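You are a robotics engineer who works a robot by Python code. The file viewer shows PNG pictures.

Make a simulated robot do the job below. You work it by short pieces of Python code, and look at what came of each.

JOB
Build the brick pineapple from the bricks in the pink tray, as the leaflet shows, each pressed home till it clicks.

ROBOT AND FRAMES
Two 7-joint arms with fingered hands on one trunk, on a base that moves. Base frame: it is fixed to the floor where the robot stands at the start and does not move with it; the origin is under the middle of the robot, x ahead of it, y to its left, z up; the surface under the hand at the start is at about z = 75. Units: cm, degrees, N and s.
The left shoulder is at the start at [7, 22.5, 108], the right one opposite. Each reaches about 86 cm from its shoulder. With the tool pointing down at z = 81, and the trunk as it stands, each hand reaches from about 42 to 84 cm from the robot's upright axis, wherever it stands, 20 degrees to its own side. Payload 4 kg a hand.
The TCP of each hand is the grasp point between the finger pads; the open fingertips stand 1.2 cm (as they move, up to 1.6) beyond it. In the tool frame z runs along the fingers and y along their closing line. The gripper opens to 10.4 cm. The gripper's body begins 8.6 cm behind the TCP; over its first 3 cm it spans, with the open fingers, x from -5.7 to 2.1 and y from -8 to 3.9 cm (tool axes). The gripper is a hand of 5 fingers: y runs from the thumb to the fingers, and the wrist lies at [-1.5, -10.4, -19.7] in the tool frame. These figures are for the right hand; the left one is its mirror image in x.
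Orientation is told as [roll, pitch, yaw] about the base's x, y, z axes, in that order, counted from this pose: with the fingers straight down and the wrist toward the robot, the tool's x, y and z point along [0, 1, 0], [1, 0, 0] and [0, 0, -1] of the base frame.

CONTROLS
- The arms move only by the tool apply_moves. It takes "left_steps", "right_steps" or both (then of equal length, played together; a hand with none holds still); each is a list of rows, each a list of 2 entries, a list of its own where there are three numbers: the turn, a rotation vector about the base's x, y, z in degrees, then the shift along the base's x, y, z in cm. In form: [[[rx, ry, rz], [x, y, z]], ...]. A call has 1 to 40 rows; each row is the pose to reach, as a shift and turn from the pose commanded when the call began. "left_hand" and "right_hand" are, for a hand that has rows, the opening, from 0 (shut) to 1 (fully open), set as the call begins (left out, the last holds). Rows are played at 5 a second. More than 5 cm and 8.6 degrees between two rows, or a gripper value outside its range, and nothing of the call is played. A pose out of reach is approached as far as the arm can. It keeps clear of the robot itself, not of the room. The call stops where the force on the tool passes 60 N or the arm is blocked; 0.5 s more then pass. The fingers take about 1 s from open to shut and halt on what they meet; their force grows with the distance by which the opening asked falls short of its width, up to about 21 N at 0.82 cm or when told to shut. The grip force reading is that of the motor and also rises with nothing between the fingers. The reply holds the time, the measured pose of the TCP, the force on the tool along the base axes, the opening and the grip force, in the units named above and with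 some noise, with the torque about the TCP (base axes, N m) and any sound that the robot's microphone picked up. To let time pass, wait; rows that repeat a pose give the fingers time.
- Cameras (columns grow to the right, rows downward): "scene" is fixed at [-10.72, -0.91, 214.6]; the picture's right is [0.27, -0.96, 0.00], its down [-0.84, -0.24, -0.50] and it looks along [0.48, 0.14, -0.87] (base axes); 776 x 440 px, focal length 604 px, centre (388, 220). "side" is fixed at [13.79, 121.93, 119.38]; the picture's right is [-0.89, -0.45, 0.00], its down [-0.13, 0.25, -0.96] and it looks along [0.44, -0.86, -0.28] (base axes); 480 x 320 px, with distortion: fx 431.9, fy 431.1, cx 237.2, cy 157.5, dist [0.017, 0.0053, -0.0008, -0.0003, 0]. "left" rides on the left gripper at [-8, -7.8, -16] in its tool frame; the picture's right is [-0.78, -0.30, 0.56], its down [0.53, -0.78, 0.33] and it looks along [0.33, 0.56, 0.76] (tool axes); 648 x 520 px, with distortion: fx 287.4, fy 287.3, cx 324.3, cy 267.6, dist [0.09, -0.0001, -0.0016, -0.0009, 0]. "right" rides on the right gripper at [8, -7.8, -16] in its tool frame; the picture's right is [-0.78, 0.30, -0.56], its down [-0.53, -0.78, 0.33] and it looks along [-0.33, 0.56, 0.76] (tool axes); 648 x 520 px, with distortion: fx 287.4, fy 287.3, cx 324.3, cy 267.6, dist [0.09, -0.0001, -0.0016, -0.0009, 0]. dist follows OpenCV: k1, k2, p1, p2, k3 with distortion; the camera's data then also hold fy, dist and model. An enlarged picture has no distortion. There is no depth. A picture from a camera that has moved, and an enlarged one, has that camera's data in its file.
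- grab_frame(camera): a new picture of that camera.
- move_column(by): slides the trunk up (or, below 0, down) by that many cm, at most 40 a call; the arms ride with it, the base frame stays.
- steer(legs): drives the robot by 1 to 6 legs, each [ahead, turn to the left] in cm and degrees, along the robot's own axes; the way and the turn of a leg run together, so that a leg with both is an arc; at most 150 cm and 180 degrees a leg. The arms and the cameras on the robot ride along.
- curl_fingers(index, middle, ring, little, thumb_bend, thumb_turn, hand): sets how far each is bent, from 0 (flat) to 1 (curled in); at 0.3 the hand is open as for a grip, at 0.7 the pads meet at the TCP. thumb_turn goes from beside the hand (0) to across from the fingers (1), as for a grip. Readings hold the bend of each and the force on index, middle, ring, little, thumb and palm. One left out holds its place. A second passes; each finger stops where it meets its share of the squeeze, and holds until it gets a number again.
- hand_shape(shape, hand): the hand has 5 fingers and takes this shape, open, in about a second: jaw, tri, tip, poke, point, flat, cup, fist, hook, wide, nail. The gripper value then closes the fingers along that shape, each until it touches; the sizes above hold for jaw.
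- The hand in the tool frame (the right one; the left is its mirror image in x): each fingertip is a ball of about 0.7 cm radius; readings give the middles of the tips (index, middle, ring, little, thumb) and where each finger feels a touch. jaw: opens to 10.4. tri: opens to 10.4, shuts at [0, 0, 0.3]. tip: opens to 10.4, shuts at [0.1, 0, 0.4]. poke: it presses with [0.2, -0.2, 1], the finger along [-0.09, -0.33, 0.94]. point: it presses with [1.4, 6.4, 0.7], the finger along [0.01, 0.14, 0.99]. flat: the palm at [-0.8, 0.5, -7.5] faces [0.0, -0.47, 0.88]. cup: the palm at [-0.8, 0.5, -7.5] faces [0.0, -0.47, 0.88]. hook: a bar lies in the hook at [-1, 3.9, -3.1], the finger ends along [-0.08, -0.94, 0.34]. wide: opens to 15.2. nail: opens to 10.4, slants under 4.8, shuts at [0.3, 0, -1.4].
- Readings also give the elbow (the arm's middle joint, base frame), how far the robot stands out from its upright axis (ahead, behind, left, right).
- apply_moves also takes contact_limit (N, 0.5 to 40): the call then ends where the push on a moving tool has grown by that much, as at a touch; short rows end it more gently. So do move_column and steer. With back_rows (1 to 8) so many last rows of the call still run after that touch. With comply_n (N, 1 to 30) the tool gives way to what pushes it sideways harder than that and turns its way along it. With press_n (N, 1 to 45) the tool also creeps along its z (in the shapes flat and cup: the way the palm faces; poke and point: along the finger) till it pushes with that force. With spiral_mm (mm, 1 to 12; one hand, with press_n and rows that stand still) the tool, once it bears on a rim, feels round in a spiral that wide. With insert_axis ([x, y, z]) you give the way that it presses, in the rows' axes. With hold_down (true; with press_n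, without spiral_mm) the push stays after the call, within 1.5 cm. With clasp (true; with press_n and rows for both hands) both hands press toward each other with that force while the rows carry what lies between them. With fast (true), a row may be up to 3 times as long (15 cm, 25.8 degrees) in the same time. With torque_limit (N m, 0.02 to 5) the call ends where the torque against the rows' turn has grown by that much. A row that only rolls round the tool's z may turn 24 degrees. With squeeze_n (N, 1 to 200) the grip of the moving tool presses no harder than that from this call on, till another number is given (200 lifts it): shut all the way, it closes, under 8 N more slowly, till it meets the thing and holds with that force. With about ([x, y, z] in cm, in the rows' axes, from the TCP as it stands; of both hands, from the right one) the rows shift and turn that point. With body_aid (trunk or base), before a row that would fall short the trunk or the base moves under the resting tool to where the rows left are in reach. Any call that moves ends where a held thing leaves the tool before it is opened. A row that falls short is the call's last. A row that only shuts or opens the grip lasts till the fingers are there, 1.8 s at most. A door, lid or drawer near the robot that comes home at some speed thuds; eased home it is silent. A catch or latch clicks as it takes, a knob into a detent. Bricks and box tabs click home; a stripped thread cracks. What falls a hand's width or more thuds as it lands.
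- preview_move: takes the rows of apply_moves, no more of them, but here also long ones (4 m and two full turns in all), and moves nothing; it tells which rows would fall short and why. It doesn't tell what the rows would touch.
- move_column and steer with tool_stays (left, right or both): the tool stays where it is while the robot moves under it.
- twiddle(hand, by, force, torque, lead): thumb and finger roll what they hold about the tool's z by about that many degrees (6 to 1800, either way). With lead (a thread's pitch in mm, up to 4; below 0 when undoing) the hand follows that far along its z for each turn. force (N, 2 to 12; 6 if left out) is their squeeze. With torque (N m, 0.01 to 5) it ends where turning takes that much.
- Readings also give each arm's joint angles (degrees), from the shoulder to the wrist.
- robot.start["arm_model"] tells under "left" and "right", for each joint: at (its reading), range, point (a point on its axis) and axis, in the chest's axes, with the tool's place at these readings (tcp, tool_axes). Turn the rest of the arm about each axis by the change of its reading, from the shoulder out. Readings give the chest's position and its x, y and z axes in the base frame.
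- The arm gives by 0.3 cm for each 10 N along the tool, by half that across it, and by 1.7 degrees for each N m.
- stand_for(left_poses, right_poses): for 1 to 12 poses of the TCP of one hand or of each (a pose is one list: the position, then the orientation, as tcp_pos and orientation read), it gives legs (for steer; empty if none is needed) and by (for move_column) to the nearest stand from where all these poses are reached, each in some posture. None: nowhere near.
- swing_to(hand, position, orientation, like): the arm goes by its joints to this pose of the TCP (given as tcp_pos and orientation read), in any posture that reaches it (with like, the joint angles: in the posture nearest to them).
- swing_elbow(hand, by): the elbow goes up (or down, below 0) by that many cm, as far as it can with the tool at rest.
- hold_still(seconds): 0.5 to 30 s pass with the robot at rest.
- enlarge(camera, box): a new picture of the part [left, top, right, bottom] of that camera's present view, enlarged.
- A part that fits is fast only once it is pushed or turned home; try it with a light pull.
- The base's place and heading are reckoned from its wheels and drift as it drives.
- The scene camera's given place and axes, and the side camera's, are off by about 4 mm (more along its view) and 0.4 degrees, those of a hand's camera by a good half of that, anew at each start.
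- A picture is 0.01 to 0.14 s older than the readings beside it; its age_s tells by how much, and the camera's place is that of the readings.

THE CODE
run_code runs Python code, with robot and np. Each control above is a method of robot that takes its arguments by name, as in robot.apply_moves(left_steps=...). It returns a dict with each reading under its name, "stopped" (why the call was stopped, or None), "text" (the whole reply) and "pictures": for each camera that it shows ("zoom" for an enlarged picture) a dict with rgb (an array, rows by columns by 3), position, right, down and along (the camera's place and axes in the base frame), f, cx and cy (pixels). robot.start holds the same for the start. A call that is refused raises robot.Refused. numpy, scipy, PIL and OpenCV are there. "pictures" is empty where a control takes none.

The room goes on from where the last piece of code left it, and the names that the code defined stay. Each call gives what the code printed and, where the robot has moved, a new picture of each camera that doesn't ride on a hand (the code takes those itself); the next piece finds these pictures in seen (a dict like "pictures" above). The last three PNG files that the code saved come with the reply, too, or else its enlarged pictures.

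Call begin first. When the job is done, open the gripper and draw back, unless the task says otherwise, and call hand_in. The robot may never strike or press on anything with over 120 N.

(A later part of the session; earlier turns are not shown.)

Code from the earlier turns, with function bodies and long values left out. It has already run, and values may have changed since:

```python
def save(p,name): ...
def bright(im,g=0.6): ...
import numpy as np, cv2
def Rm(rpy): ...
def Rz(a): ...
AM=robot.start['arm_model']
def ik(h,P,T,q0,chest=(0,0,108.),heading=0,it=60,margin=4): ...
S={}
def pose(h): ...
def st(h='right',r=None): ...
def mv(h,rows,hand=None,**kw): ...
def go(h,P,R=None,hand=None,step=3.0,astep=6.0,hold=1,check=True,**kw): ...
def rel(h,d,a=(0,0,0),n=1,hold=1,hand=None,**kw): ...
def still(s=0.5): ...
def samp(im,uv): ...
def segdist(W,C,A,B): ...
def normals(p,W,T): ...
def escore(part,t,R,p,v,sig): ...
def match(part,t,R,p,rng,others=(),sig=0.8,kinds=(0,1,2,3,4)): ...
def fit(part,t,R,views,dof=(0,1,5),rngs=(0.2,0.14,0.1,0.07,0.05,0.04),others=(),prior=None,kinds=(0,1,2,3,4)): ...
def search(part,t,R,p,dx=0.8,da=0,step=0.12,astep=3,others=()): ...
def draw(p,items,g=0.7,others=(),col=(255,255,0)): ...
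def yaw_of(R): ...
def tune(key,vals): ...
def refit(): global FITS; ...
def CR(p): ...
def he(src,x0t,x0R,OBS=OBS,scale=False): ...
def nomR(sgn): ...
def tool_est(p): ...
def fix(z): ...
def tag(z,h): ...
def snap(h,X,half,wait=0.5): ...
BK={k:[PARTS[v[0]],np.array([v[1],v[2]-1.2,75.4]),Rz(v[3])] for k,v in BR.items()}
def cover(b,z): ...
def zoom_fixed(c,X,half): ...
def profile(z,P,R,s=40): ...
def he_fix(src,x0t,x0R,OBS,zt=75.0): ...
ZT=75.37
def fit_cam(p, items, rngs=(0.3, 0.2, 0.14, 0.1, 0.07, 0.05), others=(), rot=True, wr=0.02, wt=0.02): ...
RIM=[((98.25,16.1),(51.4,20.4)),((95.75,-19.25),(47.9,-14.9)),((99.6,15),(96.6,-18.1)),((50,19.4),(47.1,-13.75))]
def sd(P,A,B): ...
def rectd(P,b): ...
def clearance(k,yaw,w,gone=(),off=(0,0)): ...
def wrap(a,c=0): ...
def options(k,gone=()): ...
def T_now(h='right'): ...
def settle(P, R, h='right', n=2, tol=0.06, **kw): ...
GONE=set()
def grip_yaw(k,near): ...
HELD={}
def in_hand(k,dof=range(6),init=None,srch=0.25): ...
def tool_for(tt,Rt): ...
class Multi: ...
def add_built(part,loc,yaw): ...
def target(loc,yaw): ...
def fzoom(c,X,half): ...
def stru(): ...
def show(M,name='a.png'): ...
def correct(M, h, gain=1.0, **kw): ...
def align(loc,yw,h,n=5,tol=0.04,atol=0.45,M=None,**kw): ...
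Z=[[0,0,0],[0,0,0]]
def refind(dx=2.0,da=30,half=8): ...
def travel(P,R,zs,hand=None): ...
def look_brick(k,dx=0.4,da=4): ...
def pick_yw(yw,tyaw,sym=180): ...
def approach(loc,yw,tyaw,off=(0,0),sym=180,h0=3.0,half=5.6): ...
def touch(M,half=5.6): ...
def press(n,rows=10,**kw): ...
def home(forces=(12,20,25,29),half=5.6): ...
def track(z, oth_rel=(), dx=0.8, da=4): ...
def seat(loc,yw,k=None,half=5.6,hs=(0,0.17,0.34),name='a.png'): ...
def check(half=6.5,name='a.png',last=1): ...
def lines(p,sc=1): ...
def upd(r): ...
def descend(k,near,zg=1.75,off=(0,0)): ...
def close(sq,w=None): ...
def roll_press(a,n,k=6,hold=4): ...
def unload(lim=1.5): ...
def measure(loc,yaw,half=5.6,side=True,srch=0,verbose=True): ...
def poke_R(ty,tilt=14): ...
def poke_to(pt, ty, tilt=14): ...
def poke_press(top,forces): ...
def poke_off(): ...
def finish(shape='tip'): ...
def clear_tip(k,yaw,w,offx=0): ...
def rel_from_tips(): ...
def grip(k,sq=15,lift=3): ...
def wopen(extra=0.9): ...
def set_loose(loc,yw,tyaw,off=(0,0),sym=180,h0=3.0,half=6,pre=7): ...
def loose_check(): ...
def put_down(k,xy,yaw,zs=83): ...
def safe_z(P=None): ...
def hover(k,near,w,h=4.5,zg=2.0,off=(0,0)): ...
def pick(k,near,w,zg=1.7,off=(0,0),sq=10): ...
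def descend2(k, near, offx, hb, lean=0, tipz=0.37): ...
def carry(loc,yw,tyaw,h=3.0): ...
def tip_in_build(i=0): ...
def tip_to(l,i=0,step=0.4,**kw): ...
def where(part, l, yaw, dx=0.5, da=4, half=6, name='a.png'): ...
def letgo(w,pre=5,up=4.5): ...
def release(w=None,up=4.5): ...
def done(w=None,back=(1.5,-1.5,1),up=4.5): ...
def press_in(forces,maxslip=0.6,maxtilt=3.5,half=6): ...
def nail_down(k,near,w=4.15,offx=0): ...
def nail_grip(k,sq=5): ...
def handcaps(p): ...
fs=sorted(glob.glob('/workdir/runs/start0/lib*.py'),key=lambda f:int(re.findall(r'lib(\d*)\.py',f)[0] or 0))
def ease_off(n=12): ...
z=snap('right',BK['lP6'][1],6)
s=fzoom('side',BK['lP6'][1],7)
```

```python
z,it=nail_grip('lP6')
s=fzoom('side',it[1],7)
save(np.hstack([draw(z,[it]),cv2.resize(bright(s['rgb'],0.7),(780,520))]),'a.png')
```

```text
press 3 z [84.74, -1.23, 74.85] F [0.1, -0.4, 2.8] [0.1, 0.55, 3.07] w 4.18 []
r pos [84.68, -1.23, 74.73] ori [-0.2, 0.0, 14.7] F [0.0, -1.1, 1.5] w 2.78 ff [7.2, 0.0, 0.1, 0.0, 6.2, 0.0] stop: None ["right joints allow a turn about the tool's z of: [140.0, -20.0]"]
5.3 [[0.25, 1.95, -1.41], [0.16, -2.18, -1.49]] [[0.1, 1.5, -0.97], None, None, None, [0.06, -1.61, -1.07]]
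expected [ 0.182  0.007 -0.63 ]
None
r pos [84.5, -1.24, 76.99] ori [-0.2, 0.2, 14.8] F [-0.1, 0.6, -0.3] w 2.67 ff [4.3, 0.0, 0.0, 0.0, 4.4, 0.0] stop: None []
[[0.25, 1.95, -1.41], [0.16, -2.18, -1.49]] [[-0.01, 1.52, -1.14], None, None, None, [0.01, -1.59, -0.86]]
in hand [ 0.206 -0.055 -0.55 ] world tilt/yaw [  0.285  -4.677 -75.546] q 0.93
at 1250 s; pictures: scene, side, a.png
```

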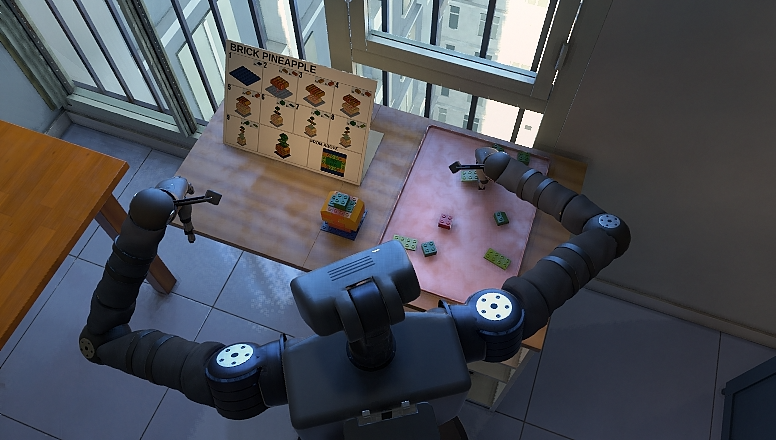

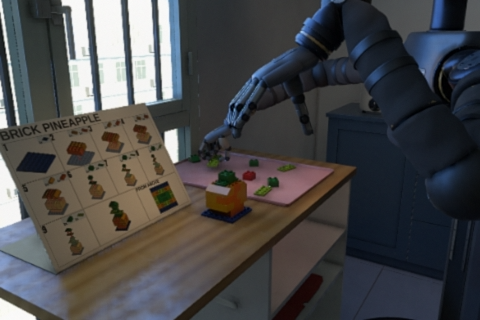

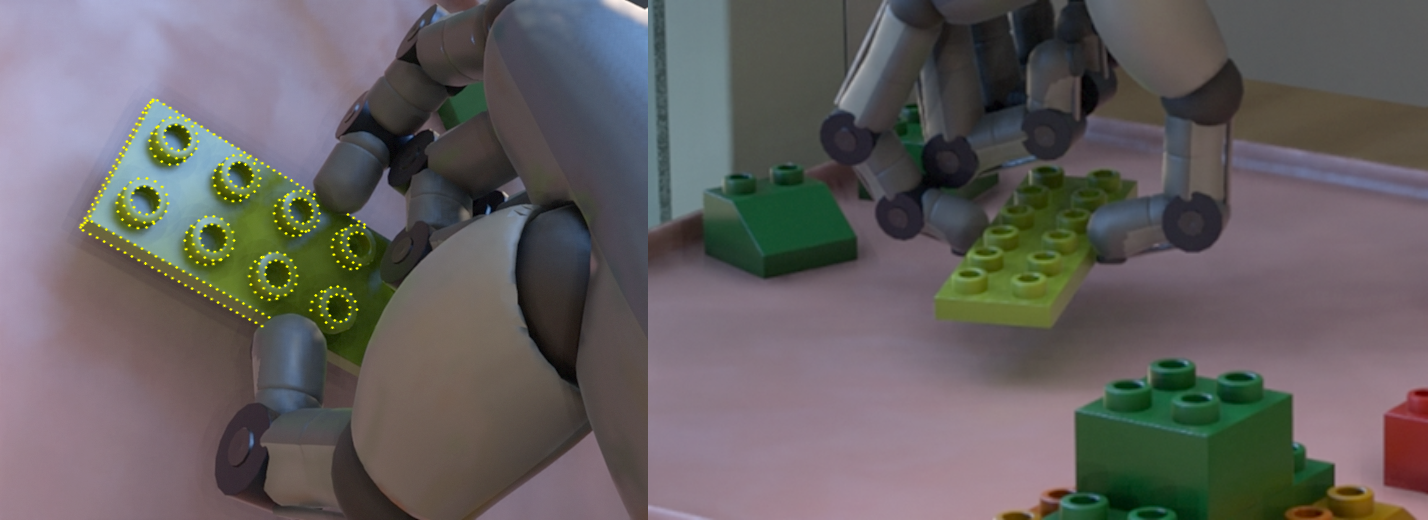

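```python
rel('right',[-2,2,6],n=4)
upd(robot.move_column(by=115-S['chest position'][2],tool_stays='right')); print(S['chest position'])
z,it=in_hand('lP6',srch=0.2)
loc=(0,0,10.88); yw=pick_yw(90,-5); HELD['loc'],HELD['yw']=loc,yw
carry(np.array(loc),yw,-5,2.5)
M=measure(loc,yw,half=6.3,srch=0.25); show(M); print(S['right_finger forces'],S.get('right_touch'))
```

```text
[13.96, 7.23, 114.89]
in hand [ 0.158 -0.05  -0.508] world tilt/yaw [  0.695  -6.912 -74.462] q 0.91
tool [63.183 30.743 87.856] [ 6.702  0.912 -5.841]
q [77.3, 16.6, -88.6, 100.4, 42.3, -100.8, 116.0] [61.83, -1.64, 107.9]
err [-0.337 -0.027  2.503] rot [-5.03 -0.86  0.1 ] | cam1 [-0.32 -0.03  2.46] | q 0.97 0.73 build q 0.63 0.53 moved [ 0.02 -0.06 -0.16] rel [ 0.15 -0.09 -0.52]
[4.1, 0.0, 0.1, 0.0, 4.1, 0.1] [[-0.05, 1.5, -1.01], None, None, None, [-0.16, -1.56, -0.91]]
at 1259 s; pictures: scene, side, a.png
```

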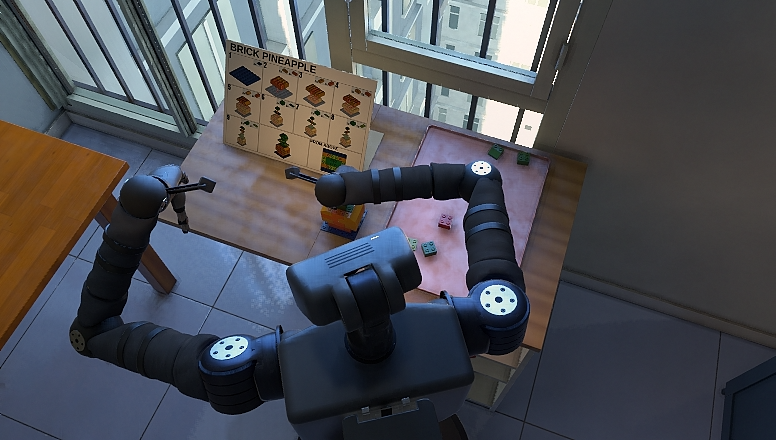

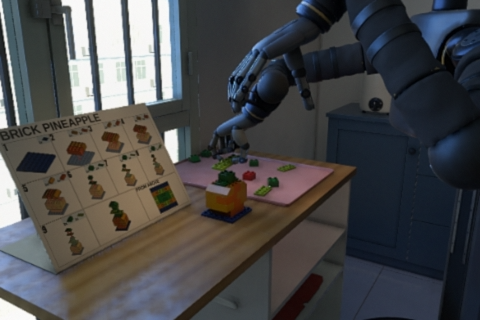

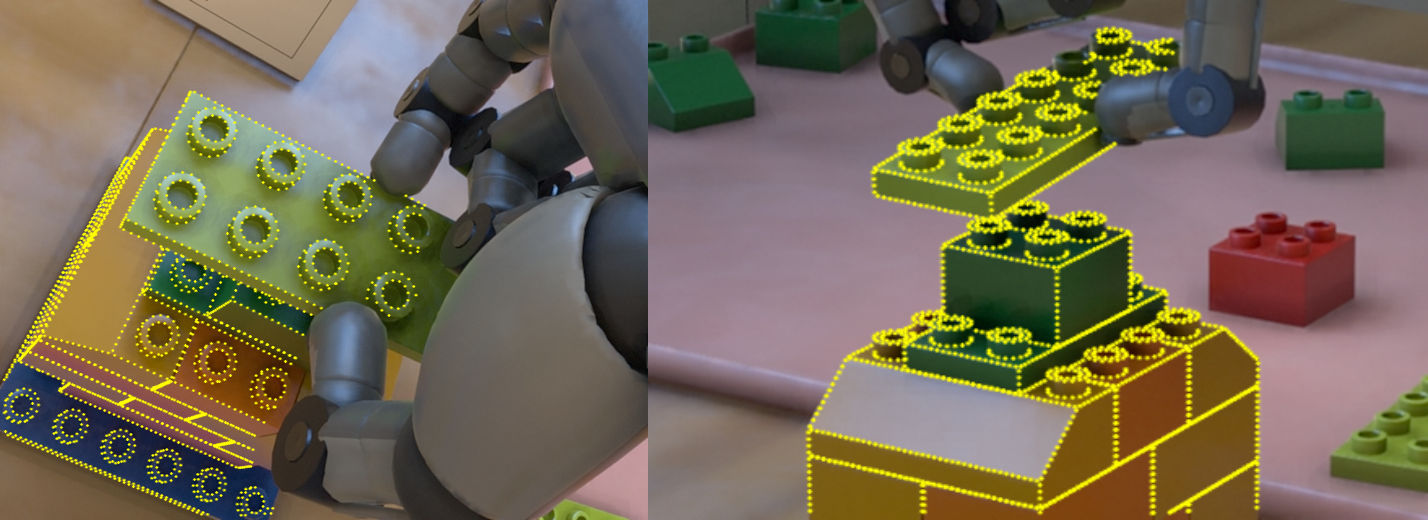

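```python
def align_plate(M,h,half,axis=0,n=7,tol=0.035,lim=3.0):
    loc,yw=HELD['loc'],HELD['yw']
    for i in range(n):
        a=M['a'].copy(); a[axis]=np.sign(a[axis])*max(0,abs(a[axis])-lim*0.5)*(abs(a[axis])>lim)
        if np.linalg.norm(M['e'][:2])<tol and abs(a[2])<0.5 and np.linalg.norm(a[:2])<0.8 and abs(M['e'][2]-h)<0.1: break
        if M['q']<0.45 or M['qc']<0.5: show(M); raise RuntimeError('poor fit')
        g=0.7 if np.linalg.norm(M['e'][:2])<0.2 else 1
        M2=dict(M); M2['e']=M['e']*[g,g,1]; M2['a']=a
        r=correct(M2,h,gain=0.7,contact_limit=2)
        if r['stopped']: print('STOP')
        M=measure(loc,yw,half=half)
    return M
M=align_plate(M,1.0,6.3,n=1)
M=align_plate(M,0.65,6.3); show(M); print(S['right_finger forces'],S['right_ori'] if 'right_ori' in S else '')
```

```text
err [-0.034  0.066  0.963] rot [-2.58 -0.22  0.2 ] | cam1 [-0.05  0.08  0.99] | q 0.97 0.76 build q 0.57 0.56 moved [-0.06  0.12  0.12] rel [ 0.12 -0.05 -0.44]
err [ 0.004 -0.002  0.663] rot [-2.58 -0.19  0.22] | cam1 [-0.    0.01  0.65] | q 0.97 0.76 build q 0.57 0.58 moved [ 0.06 -0.09  0.02] rel [ 0.14 -0.07 -0.48]
[4.1, 0.0, 0.0, 0.0, 4.1, 0.0]
at 1262 s; pictures: scene, side, a.png
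```

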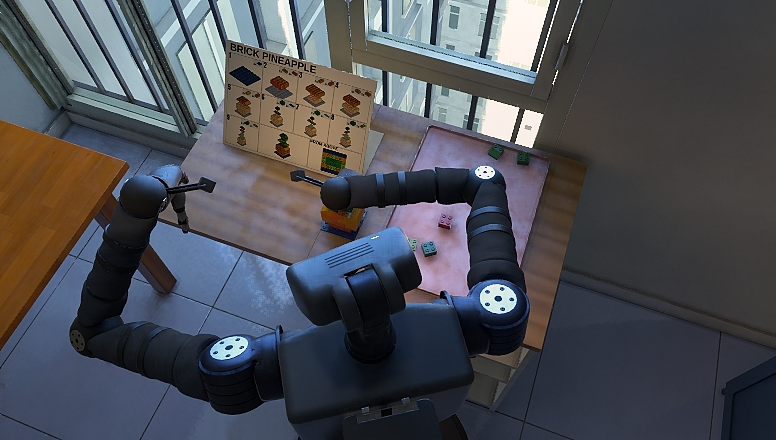

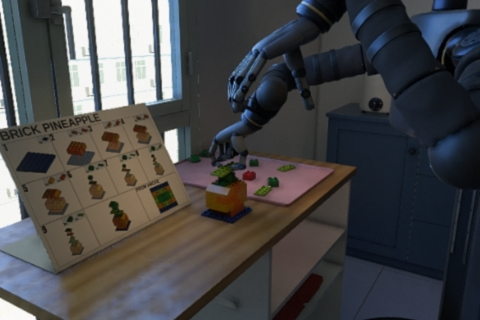

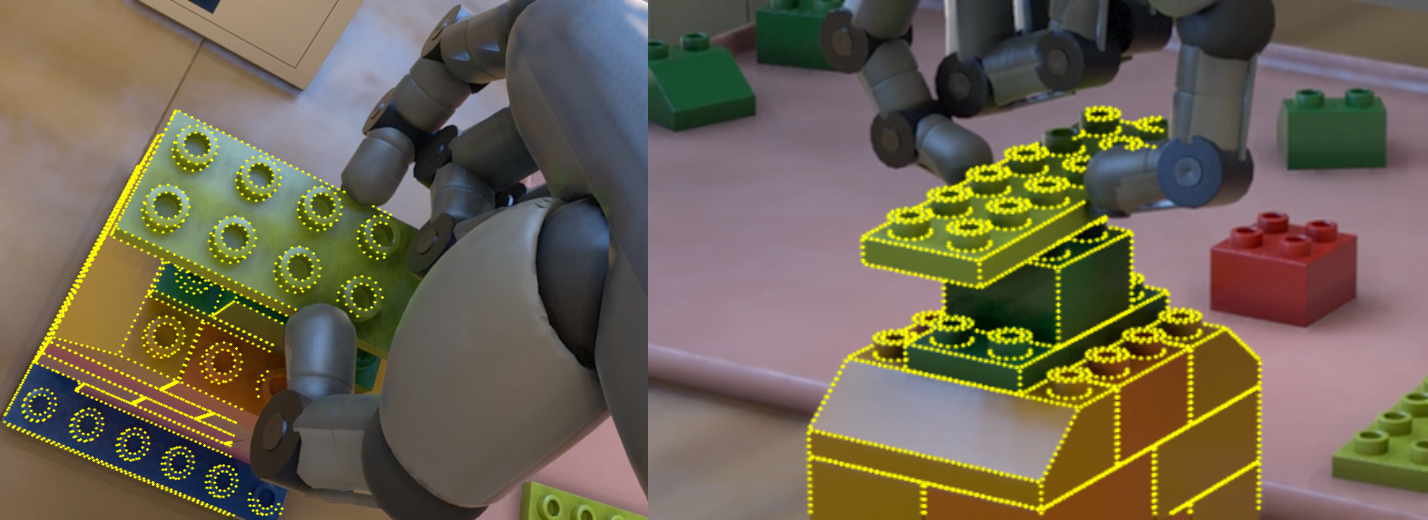

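```python
def touch_light(M,half,cl=1.5):
    r=rel('right',[0,0,-(M['e'][2]-0.22)],n=10,contact_limit=cl); print('stopped' if r['stopped'] else 'not stopped')
    M=measure(HELD['loc'],HELD['yw'],half=half); print(S['right_mean force'],S['right_finger forces']); show(M)
    return M
M=touch_light(M,6.3)
```

```text
stopped
err [0.004 0.    0.358] rot [-0.04 -0.22 -0.09] | cam1 [-0.    0.01  0.36] | q 0.93 0.73 build q 0.56 0.57 moved [-0.04  0.09  0.13] rel [ 0.14 -0.06 -0.48]
[0.26, -0.46, 0.91] [4.3, 0.1, 0.1, 0.0, 4.5, 0.0]
at 1265 s; pictures: scene, side, a.png
```

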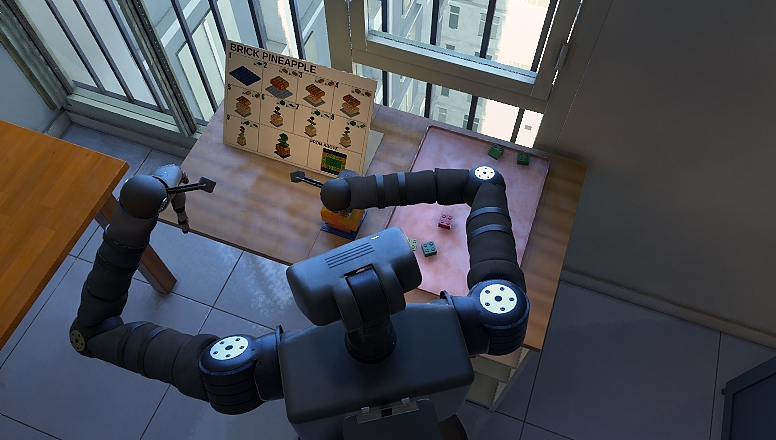

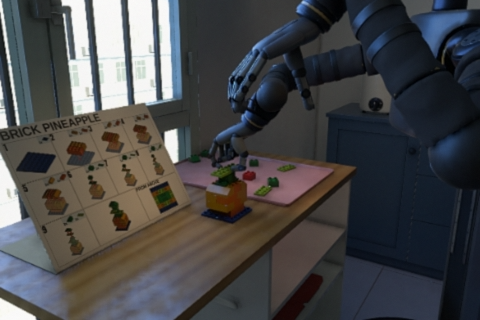

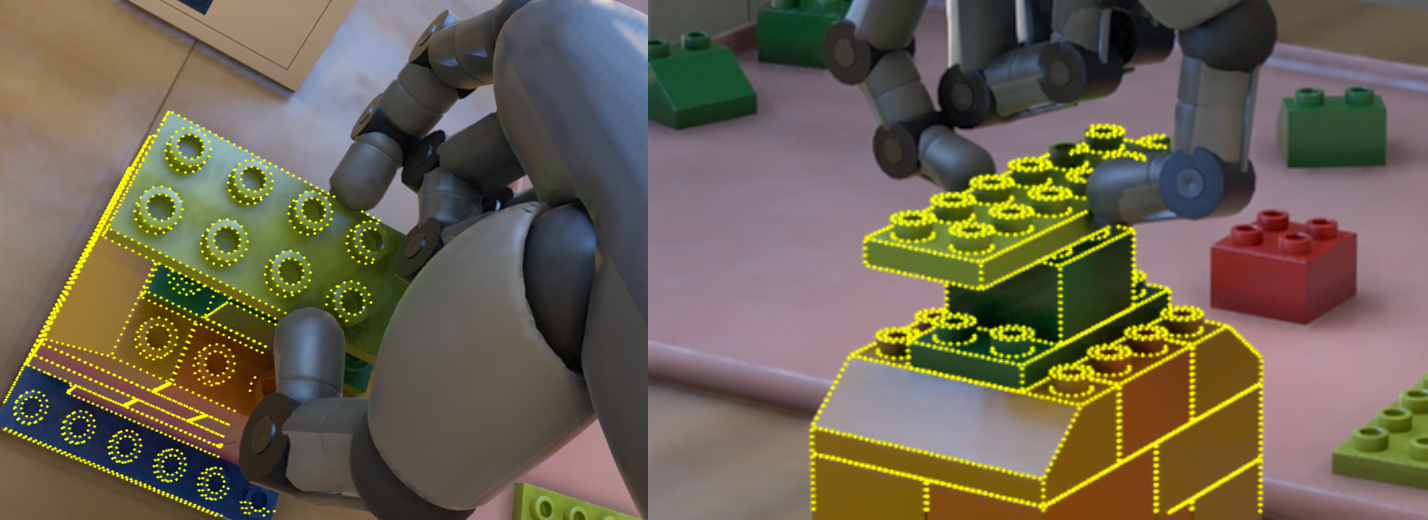

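```python
def nail_off(half=6.3):
    r=rel('right',[0,0,0.02],n=1,hold=5,hand=4.1/10.4); print(S['right_width'],S['right_finger forces'])
    r=rel('right',[0,0,1.8],n=6,contact_limit=2)
    if r['stopped']: st(); raise RuntimeError('caught')
    rel('right',[0,0,2.7],n=3)
    return loose_check()
M=nail_off()
top=poke_to((0,0,10.88+0.36+0.64),ty=15,tilt=18)
```

```text
4.17 [0.0, 0.0, 0.1, 0.0, 0.1, 0.0]
build [63.151 30.857 75.   ] -5.09 moved [ 0.016 -0.05   0.   ] -0.01 q 0.49
seat: off [-0.012  0.027  0.369] rot [-0.072 -0.24  -0.275] q 0.57
build [63.033 30.838 75.   ] -5.18 moved [-0.102 -0.068  0.   ] -0.1 q 0.62
off [ 0.051 -0.036 -0.038]
touch tip rel [ 0.236 -0.005  0.625] [1.9, 0.0, 0.1, 0.0, 0.0, 0.0]
at 1279 s; pictures: scene, side, b.png
```

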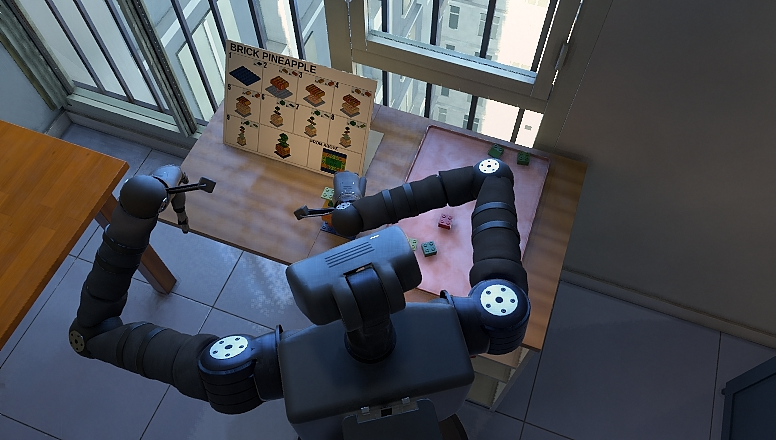

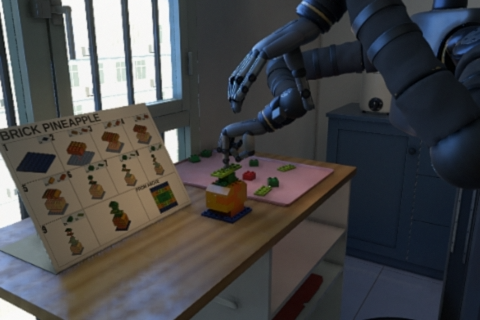

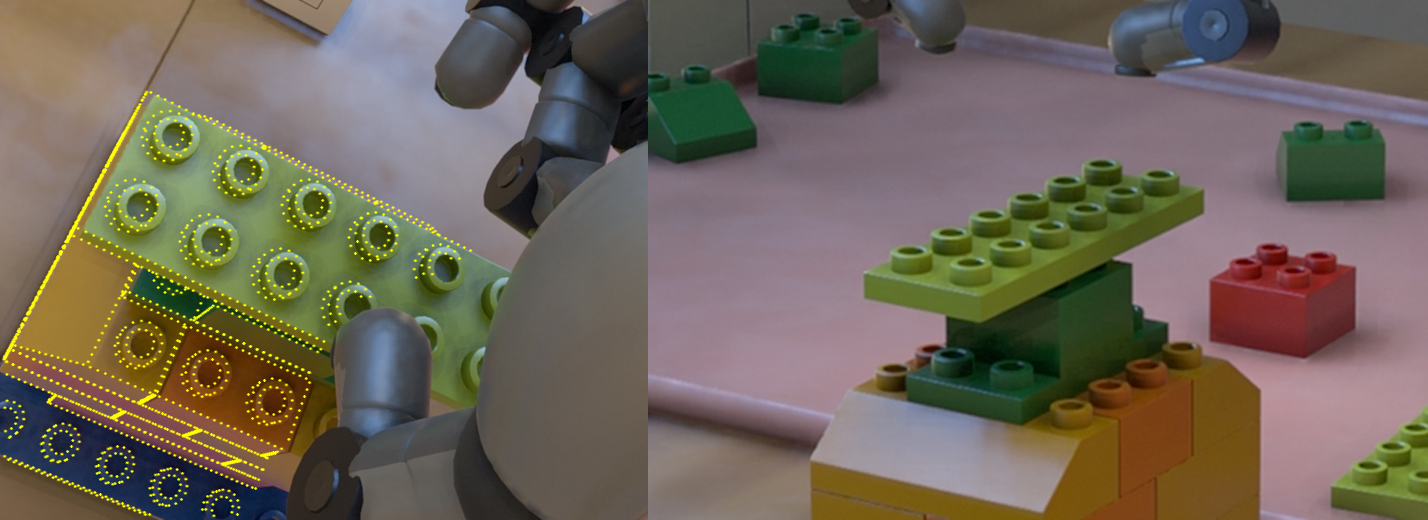

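```python
ck=poke_press(top,(6,11,14,17)); print(ck)
s=fzoom('side',top-[0,0,2],7.0); save(bright(s['rgb'],0.7),'a.png')
```

```text
press 6 z [62.99, 30.57, 87.73] F [-1.4, -1.7, 6.6] [-0.84, -0.56, 4.97] w 0.0 []
   tip rel [0.109 0.03  0.54 ] [0.17, 0.16, 0.33] [6.7, 0.0, 0.1, 0.0, 0.1, 0.1]
press 11 z [63.12, 30.51, 87.56] F [-0.1, -2.1, 11.2] [-0.4, -1.45, 9.45] w 0.0 []
   tip rel [ 0.182 -0.019  0.442] [0.17, 0.16, 0.33] [12.6, 0.0, 0.1, 0.0, 0.0, 0.0]
   >> (1284.7, ['heard: click'])
press 14 z [63.21, 30.57, 87.39] F [0.3, -1.1, 13.9] [-0.18, -1.74, 12.66] w 0.0 ['heard: click']
   tip rel [-0.025 -0.083  0.261] [0.14, -0.11, 0.25] [13.5, 0.0, 0.0, 0.0, 0.1, 0.0]
True
at 1285 s; pictures: scene, side, a.png
```

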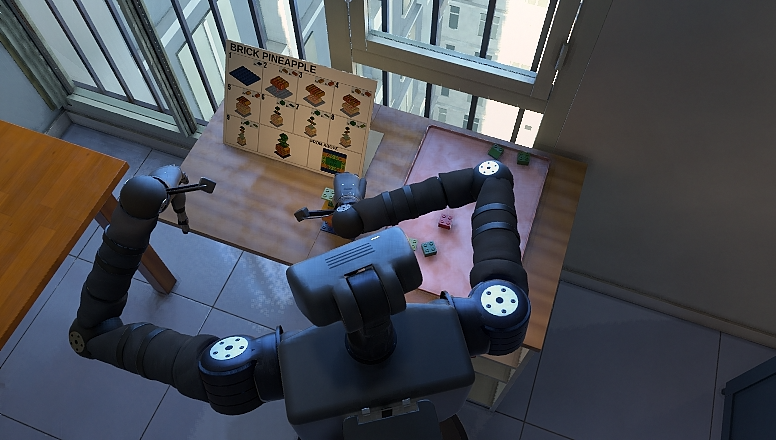

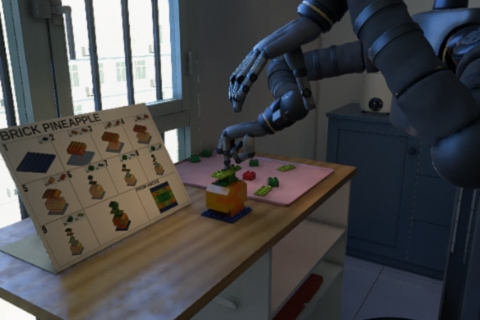

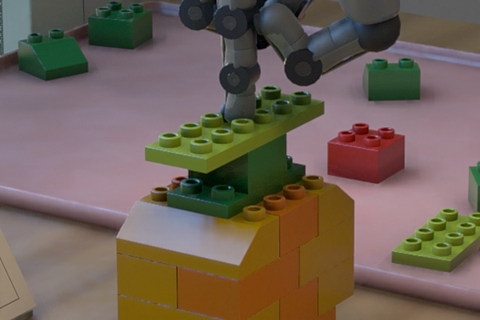

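```python
def ease_off(n=10,yfree=0.16):
    ey=pose('right')[1][:,1].copy(); ey[2]=0; ey/=np.linalg.norm(ey)
    ys=[]
    for i in range(2): still(0.5); ys.append(S['right_fingertips'][0][1])
    flex=max(0,yfree-np.mean(ys)); F0=S['right_mean force'][2]; print('flex',flex,'F',S['right_mean force'])
    back=0
    for i in range(n):
        F=np.array(S['right_mean force'])
        if F[2]<0.8 and np.linalg.norm(F[:2])<1.0: break
        b=min(flex-back,flex/3) if F[2]<9 else 0; back+=b
        lat=np.clip(F[:2]*0.02,-0.1,0.1)-ey[:2]*b
        rel('right',[lat[0],lat[1],0.15],n=1,hold=1); still(0.5); print('  F',S['right_mean force'],S['right_fingertips'][0])
    r=rel('right',[0,0,1.0],n=5,contact_limit=2); print(r['stopped'])
    rel('right',[0,0,3],n=3)
def finish2(shape='tri'):
    ease_off(); add_built(BK[HELD['k']][0],HELD['loc'],HELD['yw']); HELD['loose']=()
    rel('right',[0,-2,2.5],n=2)
    if shape!='poke': upd(robot.hand_shape(shape=shape,hand='right'))
    return check(half=7.5,name='b.png')
_=finish2('poke')
```

```text
flex 0.18 F [-1.12, -2.46, 14.18]
  F [-0.51, -0.03, 11.67] [0.26, 0.1, 0.26]
  F [-0.23, 1.0, 8.54] [0.26, 0.1, 0.26]
  F [0.63, -0.28, 7.27] [0.26, 0.1, 0.26]
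  F [1.49, 1.04, 5.49] [0.19, 0.02, 0.22]
  F [0.08, 0.16, 2.72] [0.37, -0.82, -0.02]
  F [-0.73, 0.28, 0.97] [0.28, -0.36, 0.09]
  F [0.35, -0.04, 0.29] [0.37, -0.03, 0.34]
None
build [63.033 30.759 75.   ] -5.72 moved [-0.    -0.079  0.   ] -0.54 q 0.68
  part at [ 0.    0.   10.88] off [-0.    -0.002  0.001] [-0.32   0.04  -0.164] q 0.73
at 1299 s; pictures: scene, side, b.png
```

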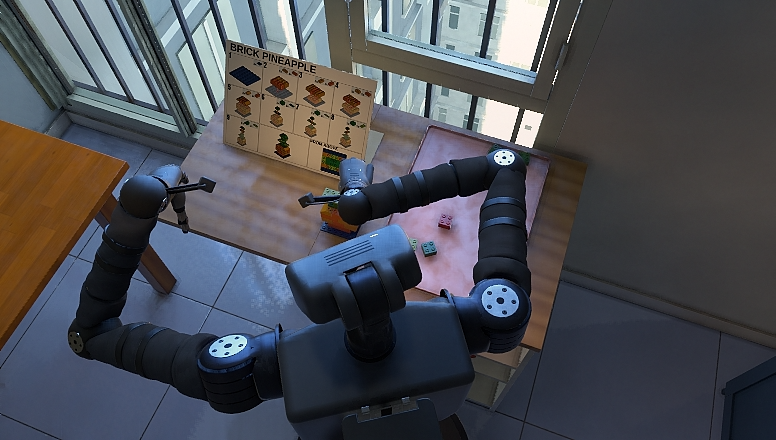

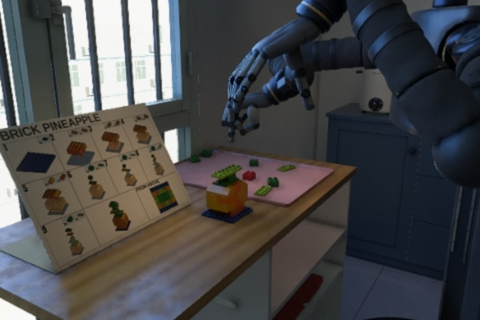

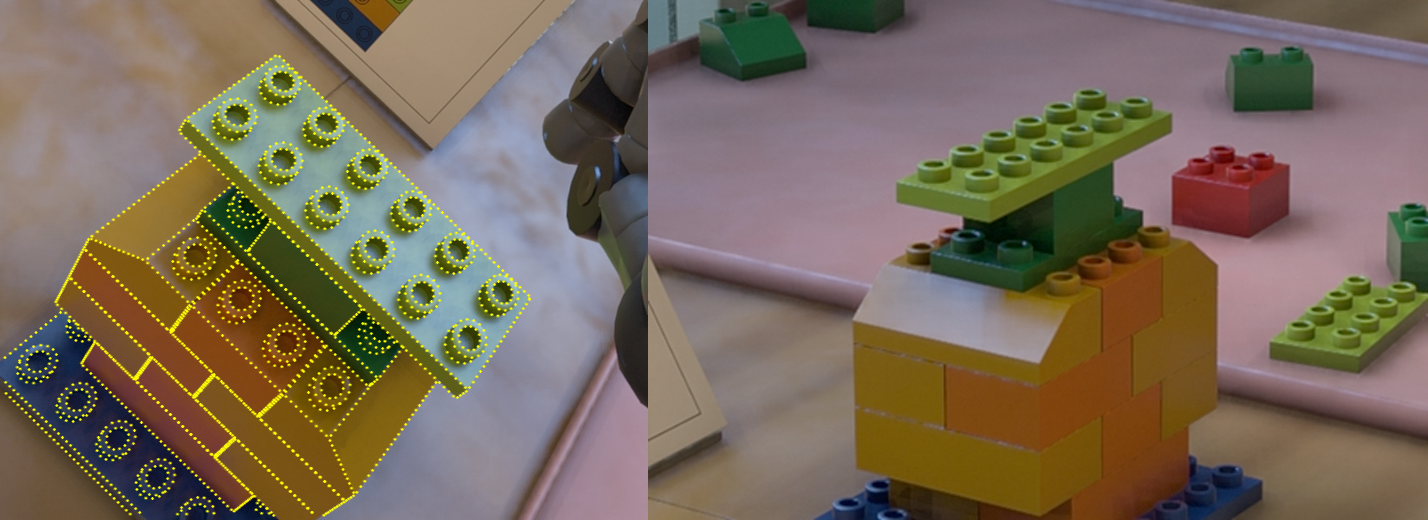

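```python
for ch in (106,109,112):
  for k in ('g2_b','gS_a'):
    for ty in (-10,10,30):
        R=poke_R(ty,10); P=BK[k][1]+[0,0,1.92+0.5]
        c=np.array(S['chest position']); c[2]=ch
        q,e=ik('right',P,R,S['right_joint angles'],c,27.7); print(ch,k,ty,q.round(0),round(e,2))
print(AM['right']['range']); print(pose('left')[0])
```

```text
106 g2_b -10 [ 64.  69. -74.  82.  40. -53.  68.] 0.0
106 g2_b 10 [ 65.  72. -75.  78.  60. -37.  38.] 0.0
106 g2_b 30 [ 62.  71. -70.  68.  96. -35. -13.] 0.0
106 gS_a -10 [ 67.  59. -74.  80.  36. -61.  72.] 0.0
106 gS_a 10 [ 67.  64. -75.  78.  51. -43.  47.] 0.0
106 gS_a 30 [ 67.  64. -74.  70.  82. -35.   4.] 0.0
109 g2_b -10 [ 61.  67. -74.  80.  38. -50.  71.] 0.0
109 g2_b 10 [ 62.  71. -76.  76.  58. -33.  40.] 0.0
109 g2_b 30 [ 58.  69. -69.  65.  98. -32. -16.] 0.0
109 gS_a -10 [ 63.  58. -74.  78.  34. -58.  74.] 0.0
109 gS_a 10 [ 64.  62. -75.  76.  48. -40.  49.] 0.0
109 gS_a 30 [ 64.  63. -75.  68.  83. -31.   2.] 0.0
112 g2_b -10 [ 58.  65. -74.  77.  35. -47.  73.] 0.0
112 g2_b 10 [ 59.  69. -77.  73.  56. -30.  42.] 0.0
112 g2_b 30 [ 53.  67. -66.  62.  99. -29. -19.] 0.0
112 gS_a -10 [ 60.  56. -73.  75.  31. -55.  76.] 0.0
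112 gS_a 10 [ 61.  60. -76.  73.  46. -37.  51.] 0.0
112 gS_a 30 [ 61.  61. -75.  65.  84. -28.   0.] 0.0
[[-66.0, 170.0], [-23.0, 147.0], [-147.0, 147.0], [2.0, 144.0], [-164.0, 164.0], [-115.0, 115.0], [-172.0, 172.0]]
[ 40.96  56.25 108.13]
at 1299 s; pictures: none, as the robot has not moved
```

```python
def drag(k,to,ty=10,pt=(0,0),hz=0.6):
    R=poke_R(ty,10); ft=np.array([0.24,0.0,0.28])
    want=lambda:BK[k][1]+BK[k][2]@np.array([pt[0],pt[1],BK[k][0].H+hz])-R@ft
    P=want(); travel(P+[0,0,5],R,max(safe_z(P),P[2]+5)); go('right',P+[0,0,3.5],R); look_brick(k)
    P=want(); print(settle(P+[0,0,1.2],R,n=3,tol=0.08)[0]-P)
    r=rel('right',[0,0,-1.7],n=10,contact_limit=1.5); p,_=T_now(); print('touch' if r['stopped'] else 'NO TOUCH',p-P)
    assert r['stopped']
    d=np.array([to[0]-BK[k][1][0],to[1]-BK[k][1][1],0]); n=int(np.ceil(np.linalg.norm(d)/0.5))
    rows=[Z]*2+[[[0,0,0],list(map(float,d*(i+1)/n))] for i in range(n)]; rows+=[rows[-1]]
    r=mv('right',rows,press_n=1.5,insert_axis=[0,0,-1]); st()
    p2,_=T_now(); BK[k][1]=BK[k][1]+np.r_[(p2-p)[:2],0]
    rel('right',[0,0,1],n=4); rel('right',[0,0,3],n=2)
    return look_brick(k,dx=1.0,da=15)
rel('right',[0,-6,1],n=3)
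upd(robot.move_column(by=111-S['chest position'][2],tool_stays='right'))
z=drag('g2_b',(85.5,-11))
save(draw(z,[tuple(BK['g2_b'])]),'a.png')
```

```text
g2_b seen [ 94.442 -12.009  75.37 ] 5.66 q 0.92 moved [0.191 0.168 0.   ]
[0.133 0.01  1.114]
touch [0.156 0.078 0.235]
r pos [85.48, -11.3, 78.41] ori [2.3, -9.9, 10.1] F [-0.1, -0.6, 1.9] w 0.0 ff [0.6, 0.1, 0.0, 0.1, 0.0, 0.0] stop: None ["right joints allow a turn about the tool's z of: [160.0, -10.0]"]
g2_b seen [ 85.599 -11.036  75.37 ] 2.69 q 0.95 moved [0.206 0.12  0.   ]
at 1318 s; pictures: scene, side, a.png
```

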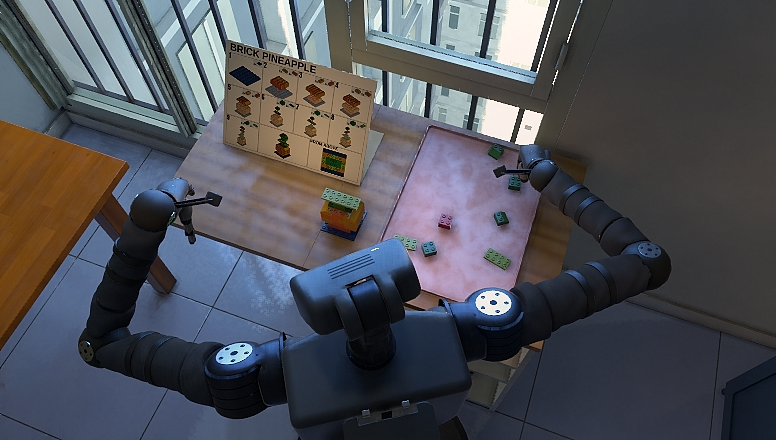

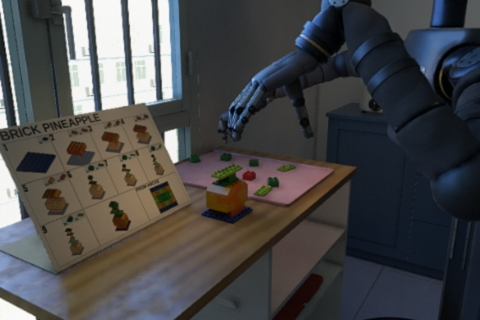

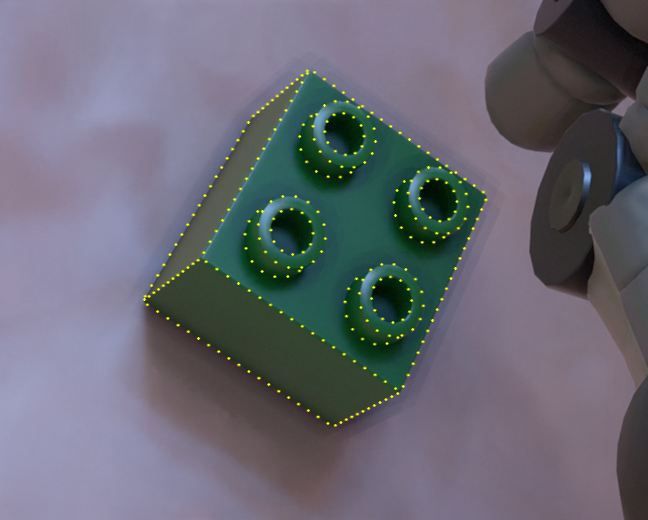

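```python
z=drag('gS_a',(84.0,0.7),pt=(0,-0.8),hz=1.0)
save(draw(z,[tuple(BK['gS_a'])]),'a.png')
```

```text
gS_a seen [94.755 -4.241 75.37 ] 64.63 q 0.87 moved [0.06  0.026 0.   ]
[-0.03   0.048  1.085]
touch [0.039 0.048 0.147]
r pos [84.8, 0.1, 77.36] ori [2.4, -9.8, 9.7] F [-0.9, 0.2, 0.3] w 0.0 ff [0.1, 0.0, 0.0, 0.1, 0.1, 0.1] stop: None ["right joints allow a turn about the tool's z of: [150.0, -30.0]"]
Traceback (most recent call last):
  File "code141", line 1, in <module>
    z=drag('gS_a',(84.0,0.7),pt=(0,-0.8),hz=1.0)
  File "code140", line 13, in drag
    return look_brick(k,dx=1.0,da=15)
ValueError: need at least one array to concatenate
at 1334 s; pictures: scene, side, 2392_zoom.png, 2408_zoom.png
```

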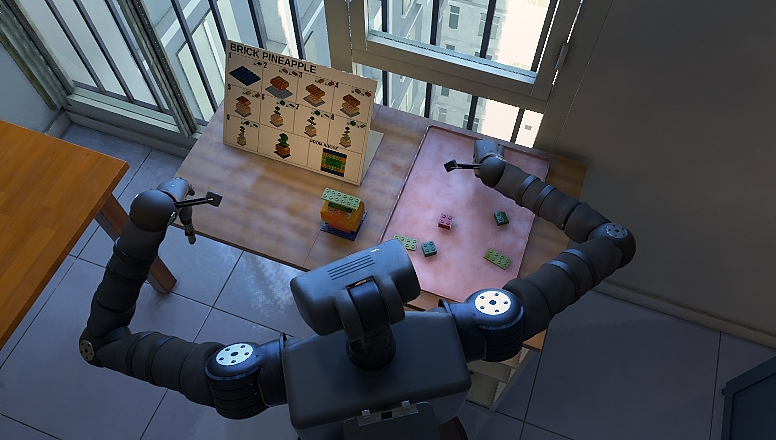

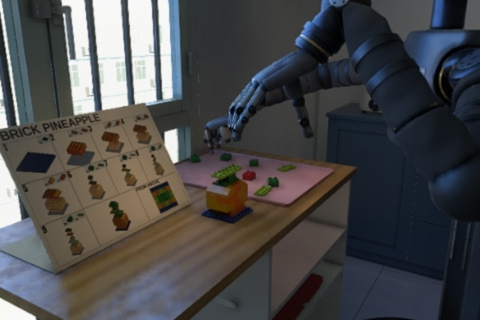

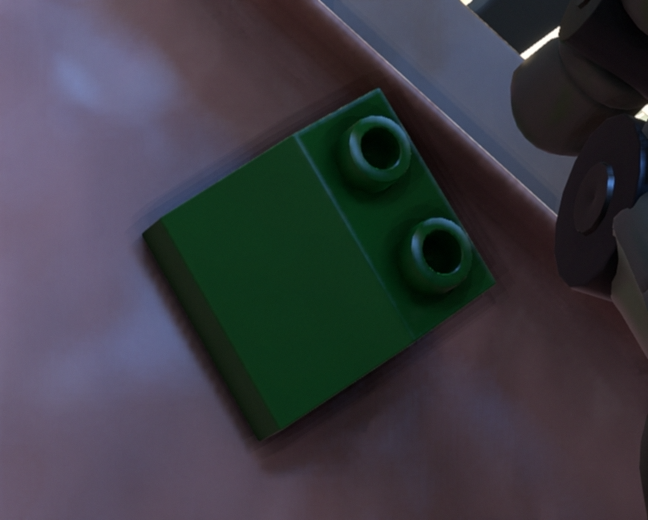

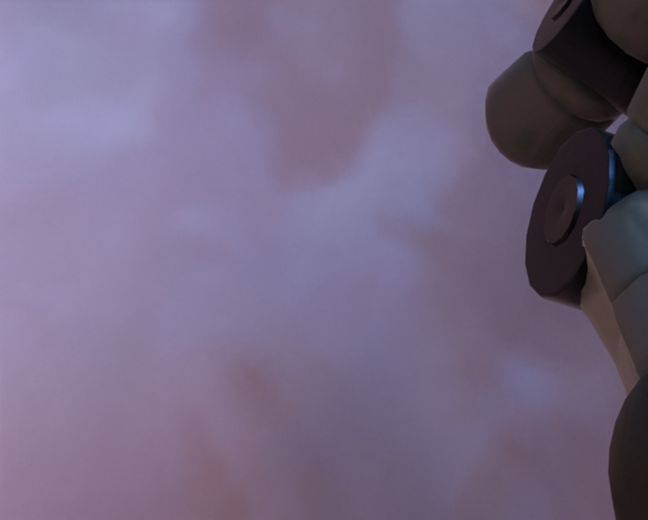

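```python
BK['gS_a'][1]=np.array([94.75,-4.24,ZT]); BK['gS_a'][2]=Rz(64.6)
R=poke_R(10,10); go('right',[93,-4.5,83.5],R)
z=snap('right',BK['gS_a'][1]+[0,0,1],5.5); z['caps']=handcaps(z)
t,Rb=search(BK['gS_a'][0],BK['gS_a'][1],BK['gS_a'][2],z,dx=1.8,da=21,step=0.1,astep=3)
t,Rb,q=fit(BK['gS_a'][0],t,Rb,[z]); print(t,yaw_of(Rb),q)
s=fzoom('side',BK['gS_a'][1],7)
save(np.hstack([draw(z,[(BK['gS_a'][0],t,Rb)]),cv2.resize(bright(s['rgb'],0.7),(780,520))]),'a.png')
```

```text
[94.707 -4.235 75.37 ] 64.83446876260548 0.8542713567839196
at 1336 s; pictures: scene, side, a.png
```

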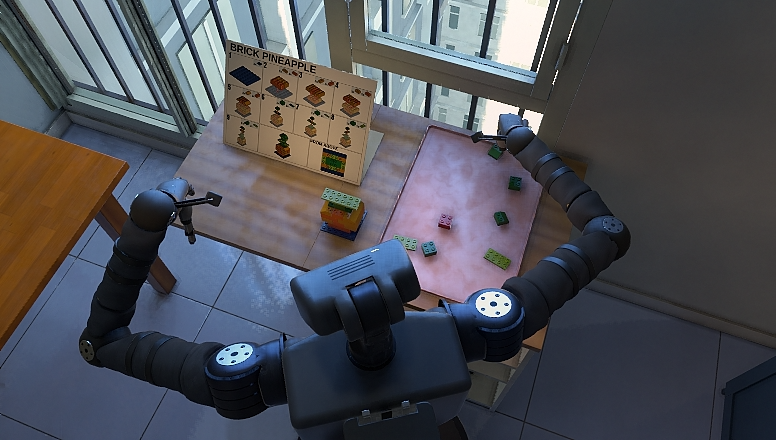

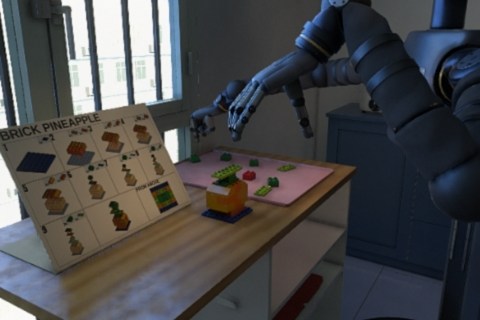

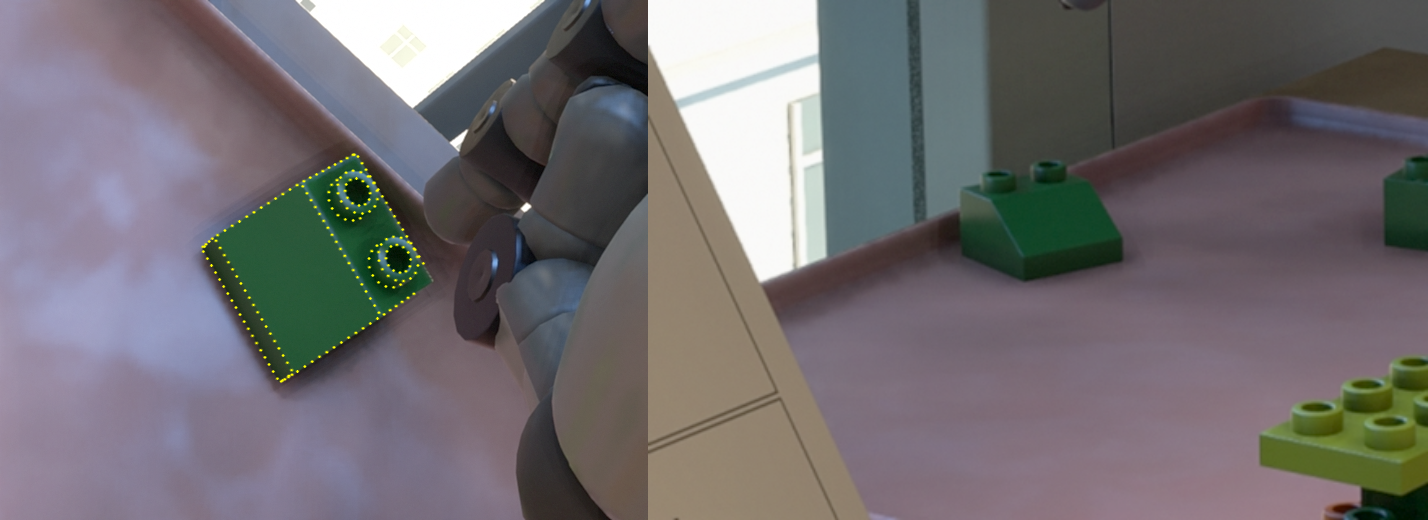

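```python
k='gS_a'; BK[k][1],BK[k][2]=t,Rb
R=poke_R(10,10); ft=np.array([0.24,0.0,0.28])
P=t+Rb@np.array([0,-1.55,1.92+0.7])-R@ft
go('right',P+[0,0,2.5],R); print(settle(P+[0,0,1.1],R,n=3,tol=0.08)[0]-P)
r=rel('right',[0,0,-1.4],n=10,contact_limit=1.2); p,r_=T_now(); print('touch' if r['stopped'] else 'NO TOUCH',Rb.T@(p-P),S['right_fingertips'][0],S['right_finger forces'])
s=fzoom('side',BK['gS_a'][1]+[0,0,2],5); a=bright(s['rgb'],0.7)
d=Rb@np.array([0,2.5,0]); r=rel('right',d,n=8,contact_limit=4); p2,r_=T_now(); print(r['stopped'],Rb.T@(p2-p))
s=fzoom('side',BK['gS_a'][1]+[0,0,2],5); save(np.hstack([a,bright(s['rgb'],0.7)]),'a.png')
```

```text
[0.066 0.043 1.126]
touch [-0.023 -0.149 -0.058] [0.22, 0.13, 0.3] [0.9, 0.0, 0.0, 0.0, 0.0, 0.1]
None [0.094 2.401 0.029]
at 1344 s; pictures: scene, side, a.png
```

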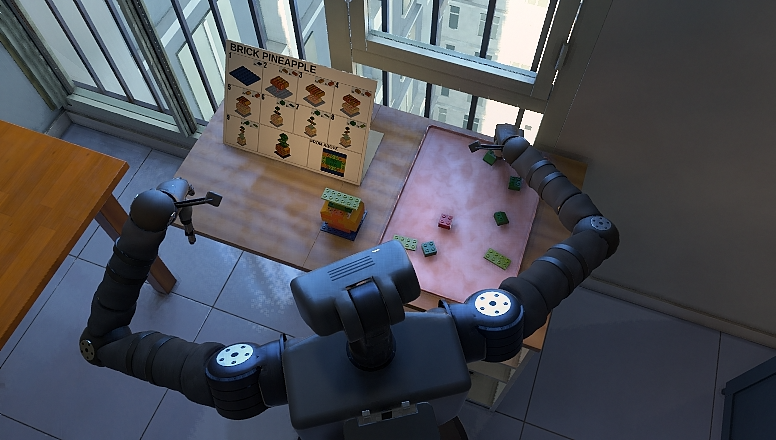

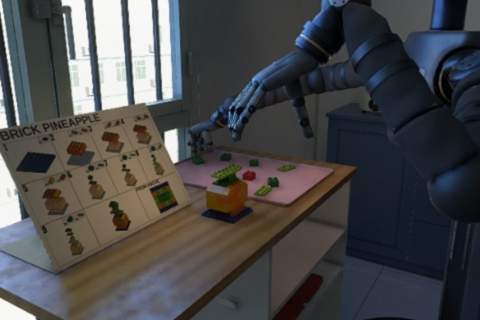

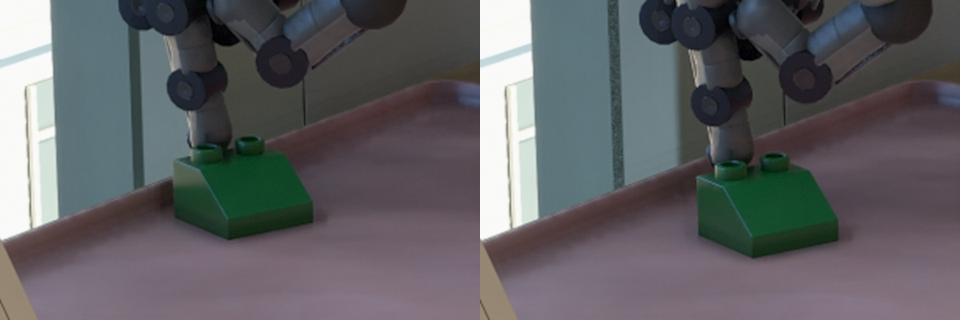

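```python
d2=Rb@np.array([0,8.0,0]); r=rel('right',d2,n=20,contact_limit=4); p3,r_=T_now(); print(r['stopped'],Rb.T@(p3-p))
BK[k][1]=t+np.r_[(p3-p)[:2],0]
rel('right',Rb@np.array([0,-0.2,1]),n=3); rel('right',[0,0,3],n=2)
z=look_brick(k,dx=1.2,da=15); save(draw(z,[tuple(BK[k])]),'b.png')
upd(robot.hand_shape(shape='tri',hand='right'))
print(options('g2_b',GONE))
pick('g2_b',3,5.0,zg=1.68)
```

```text
None [ 0.062 10.373 -0.115]
gS_a seen [85.028  0.252 75.37 ] 65.21 q 0.95 moved [-0.317  0.02   0.   ]
[('along', 3, np.float64(5.45), 'gS_b'), ('across', 93, np.float64(3.53), 'rim')]
q [64.9, 77.2, -76.6, 96.0, 53.2, -55.0, 56.0] elbow [52.6, -33.76, 107.38]
g2_b seen [ 85.623 -11.097  75.37 ] 2.61 q 0.91 moved [ 0.025 -0.062  0.   ]
  to go [-0.011 -0.011 -0.197] brick z 75.34 q 0.92 tool [0.227 0.074 0.085]
  to go [-0.029 -0.013  0.027] brick z 75.38 q 0.92 tool [0.209 0.116 0.119]
expected [-0.018 -0.026  1.653]
  w 2.42 gf 10.4 [5.8, 3.7, 0.0, 0.0, 9.7, 0.1] [[0.91, 1.84, 0.46], [-0.84, 1.89, 0.38], [0.02, -2.38, 0.31]] [0.3, -0.35, 0.33]
  w 2.42 gf 10.3 [5.7, 3.8, 0.1, 0.1, 9.6, 0.0] [[0.91, 1.84, 0.46], [-0.84, 1.89, 0.38], [0.02, -2.38, 0.31]] [-0.19, -0.44, 0.69]
r pos [85.53, -11.14, 79.95] ori [0.2, 0.1, 2.7] F [-0.8, 0.0, -1.1] w 2.56 ff [6.4, 3.6, 0.0, 0.0, 10.0, 0.0] stop: None []
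in hand [ 0.034 -0.231  1.613] world tilt/yaw [-0.623  0.404  3.807] q 0.96
at 1366 s; pictures: scene, side, b.png, a.png
```

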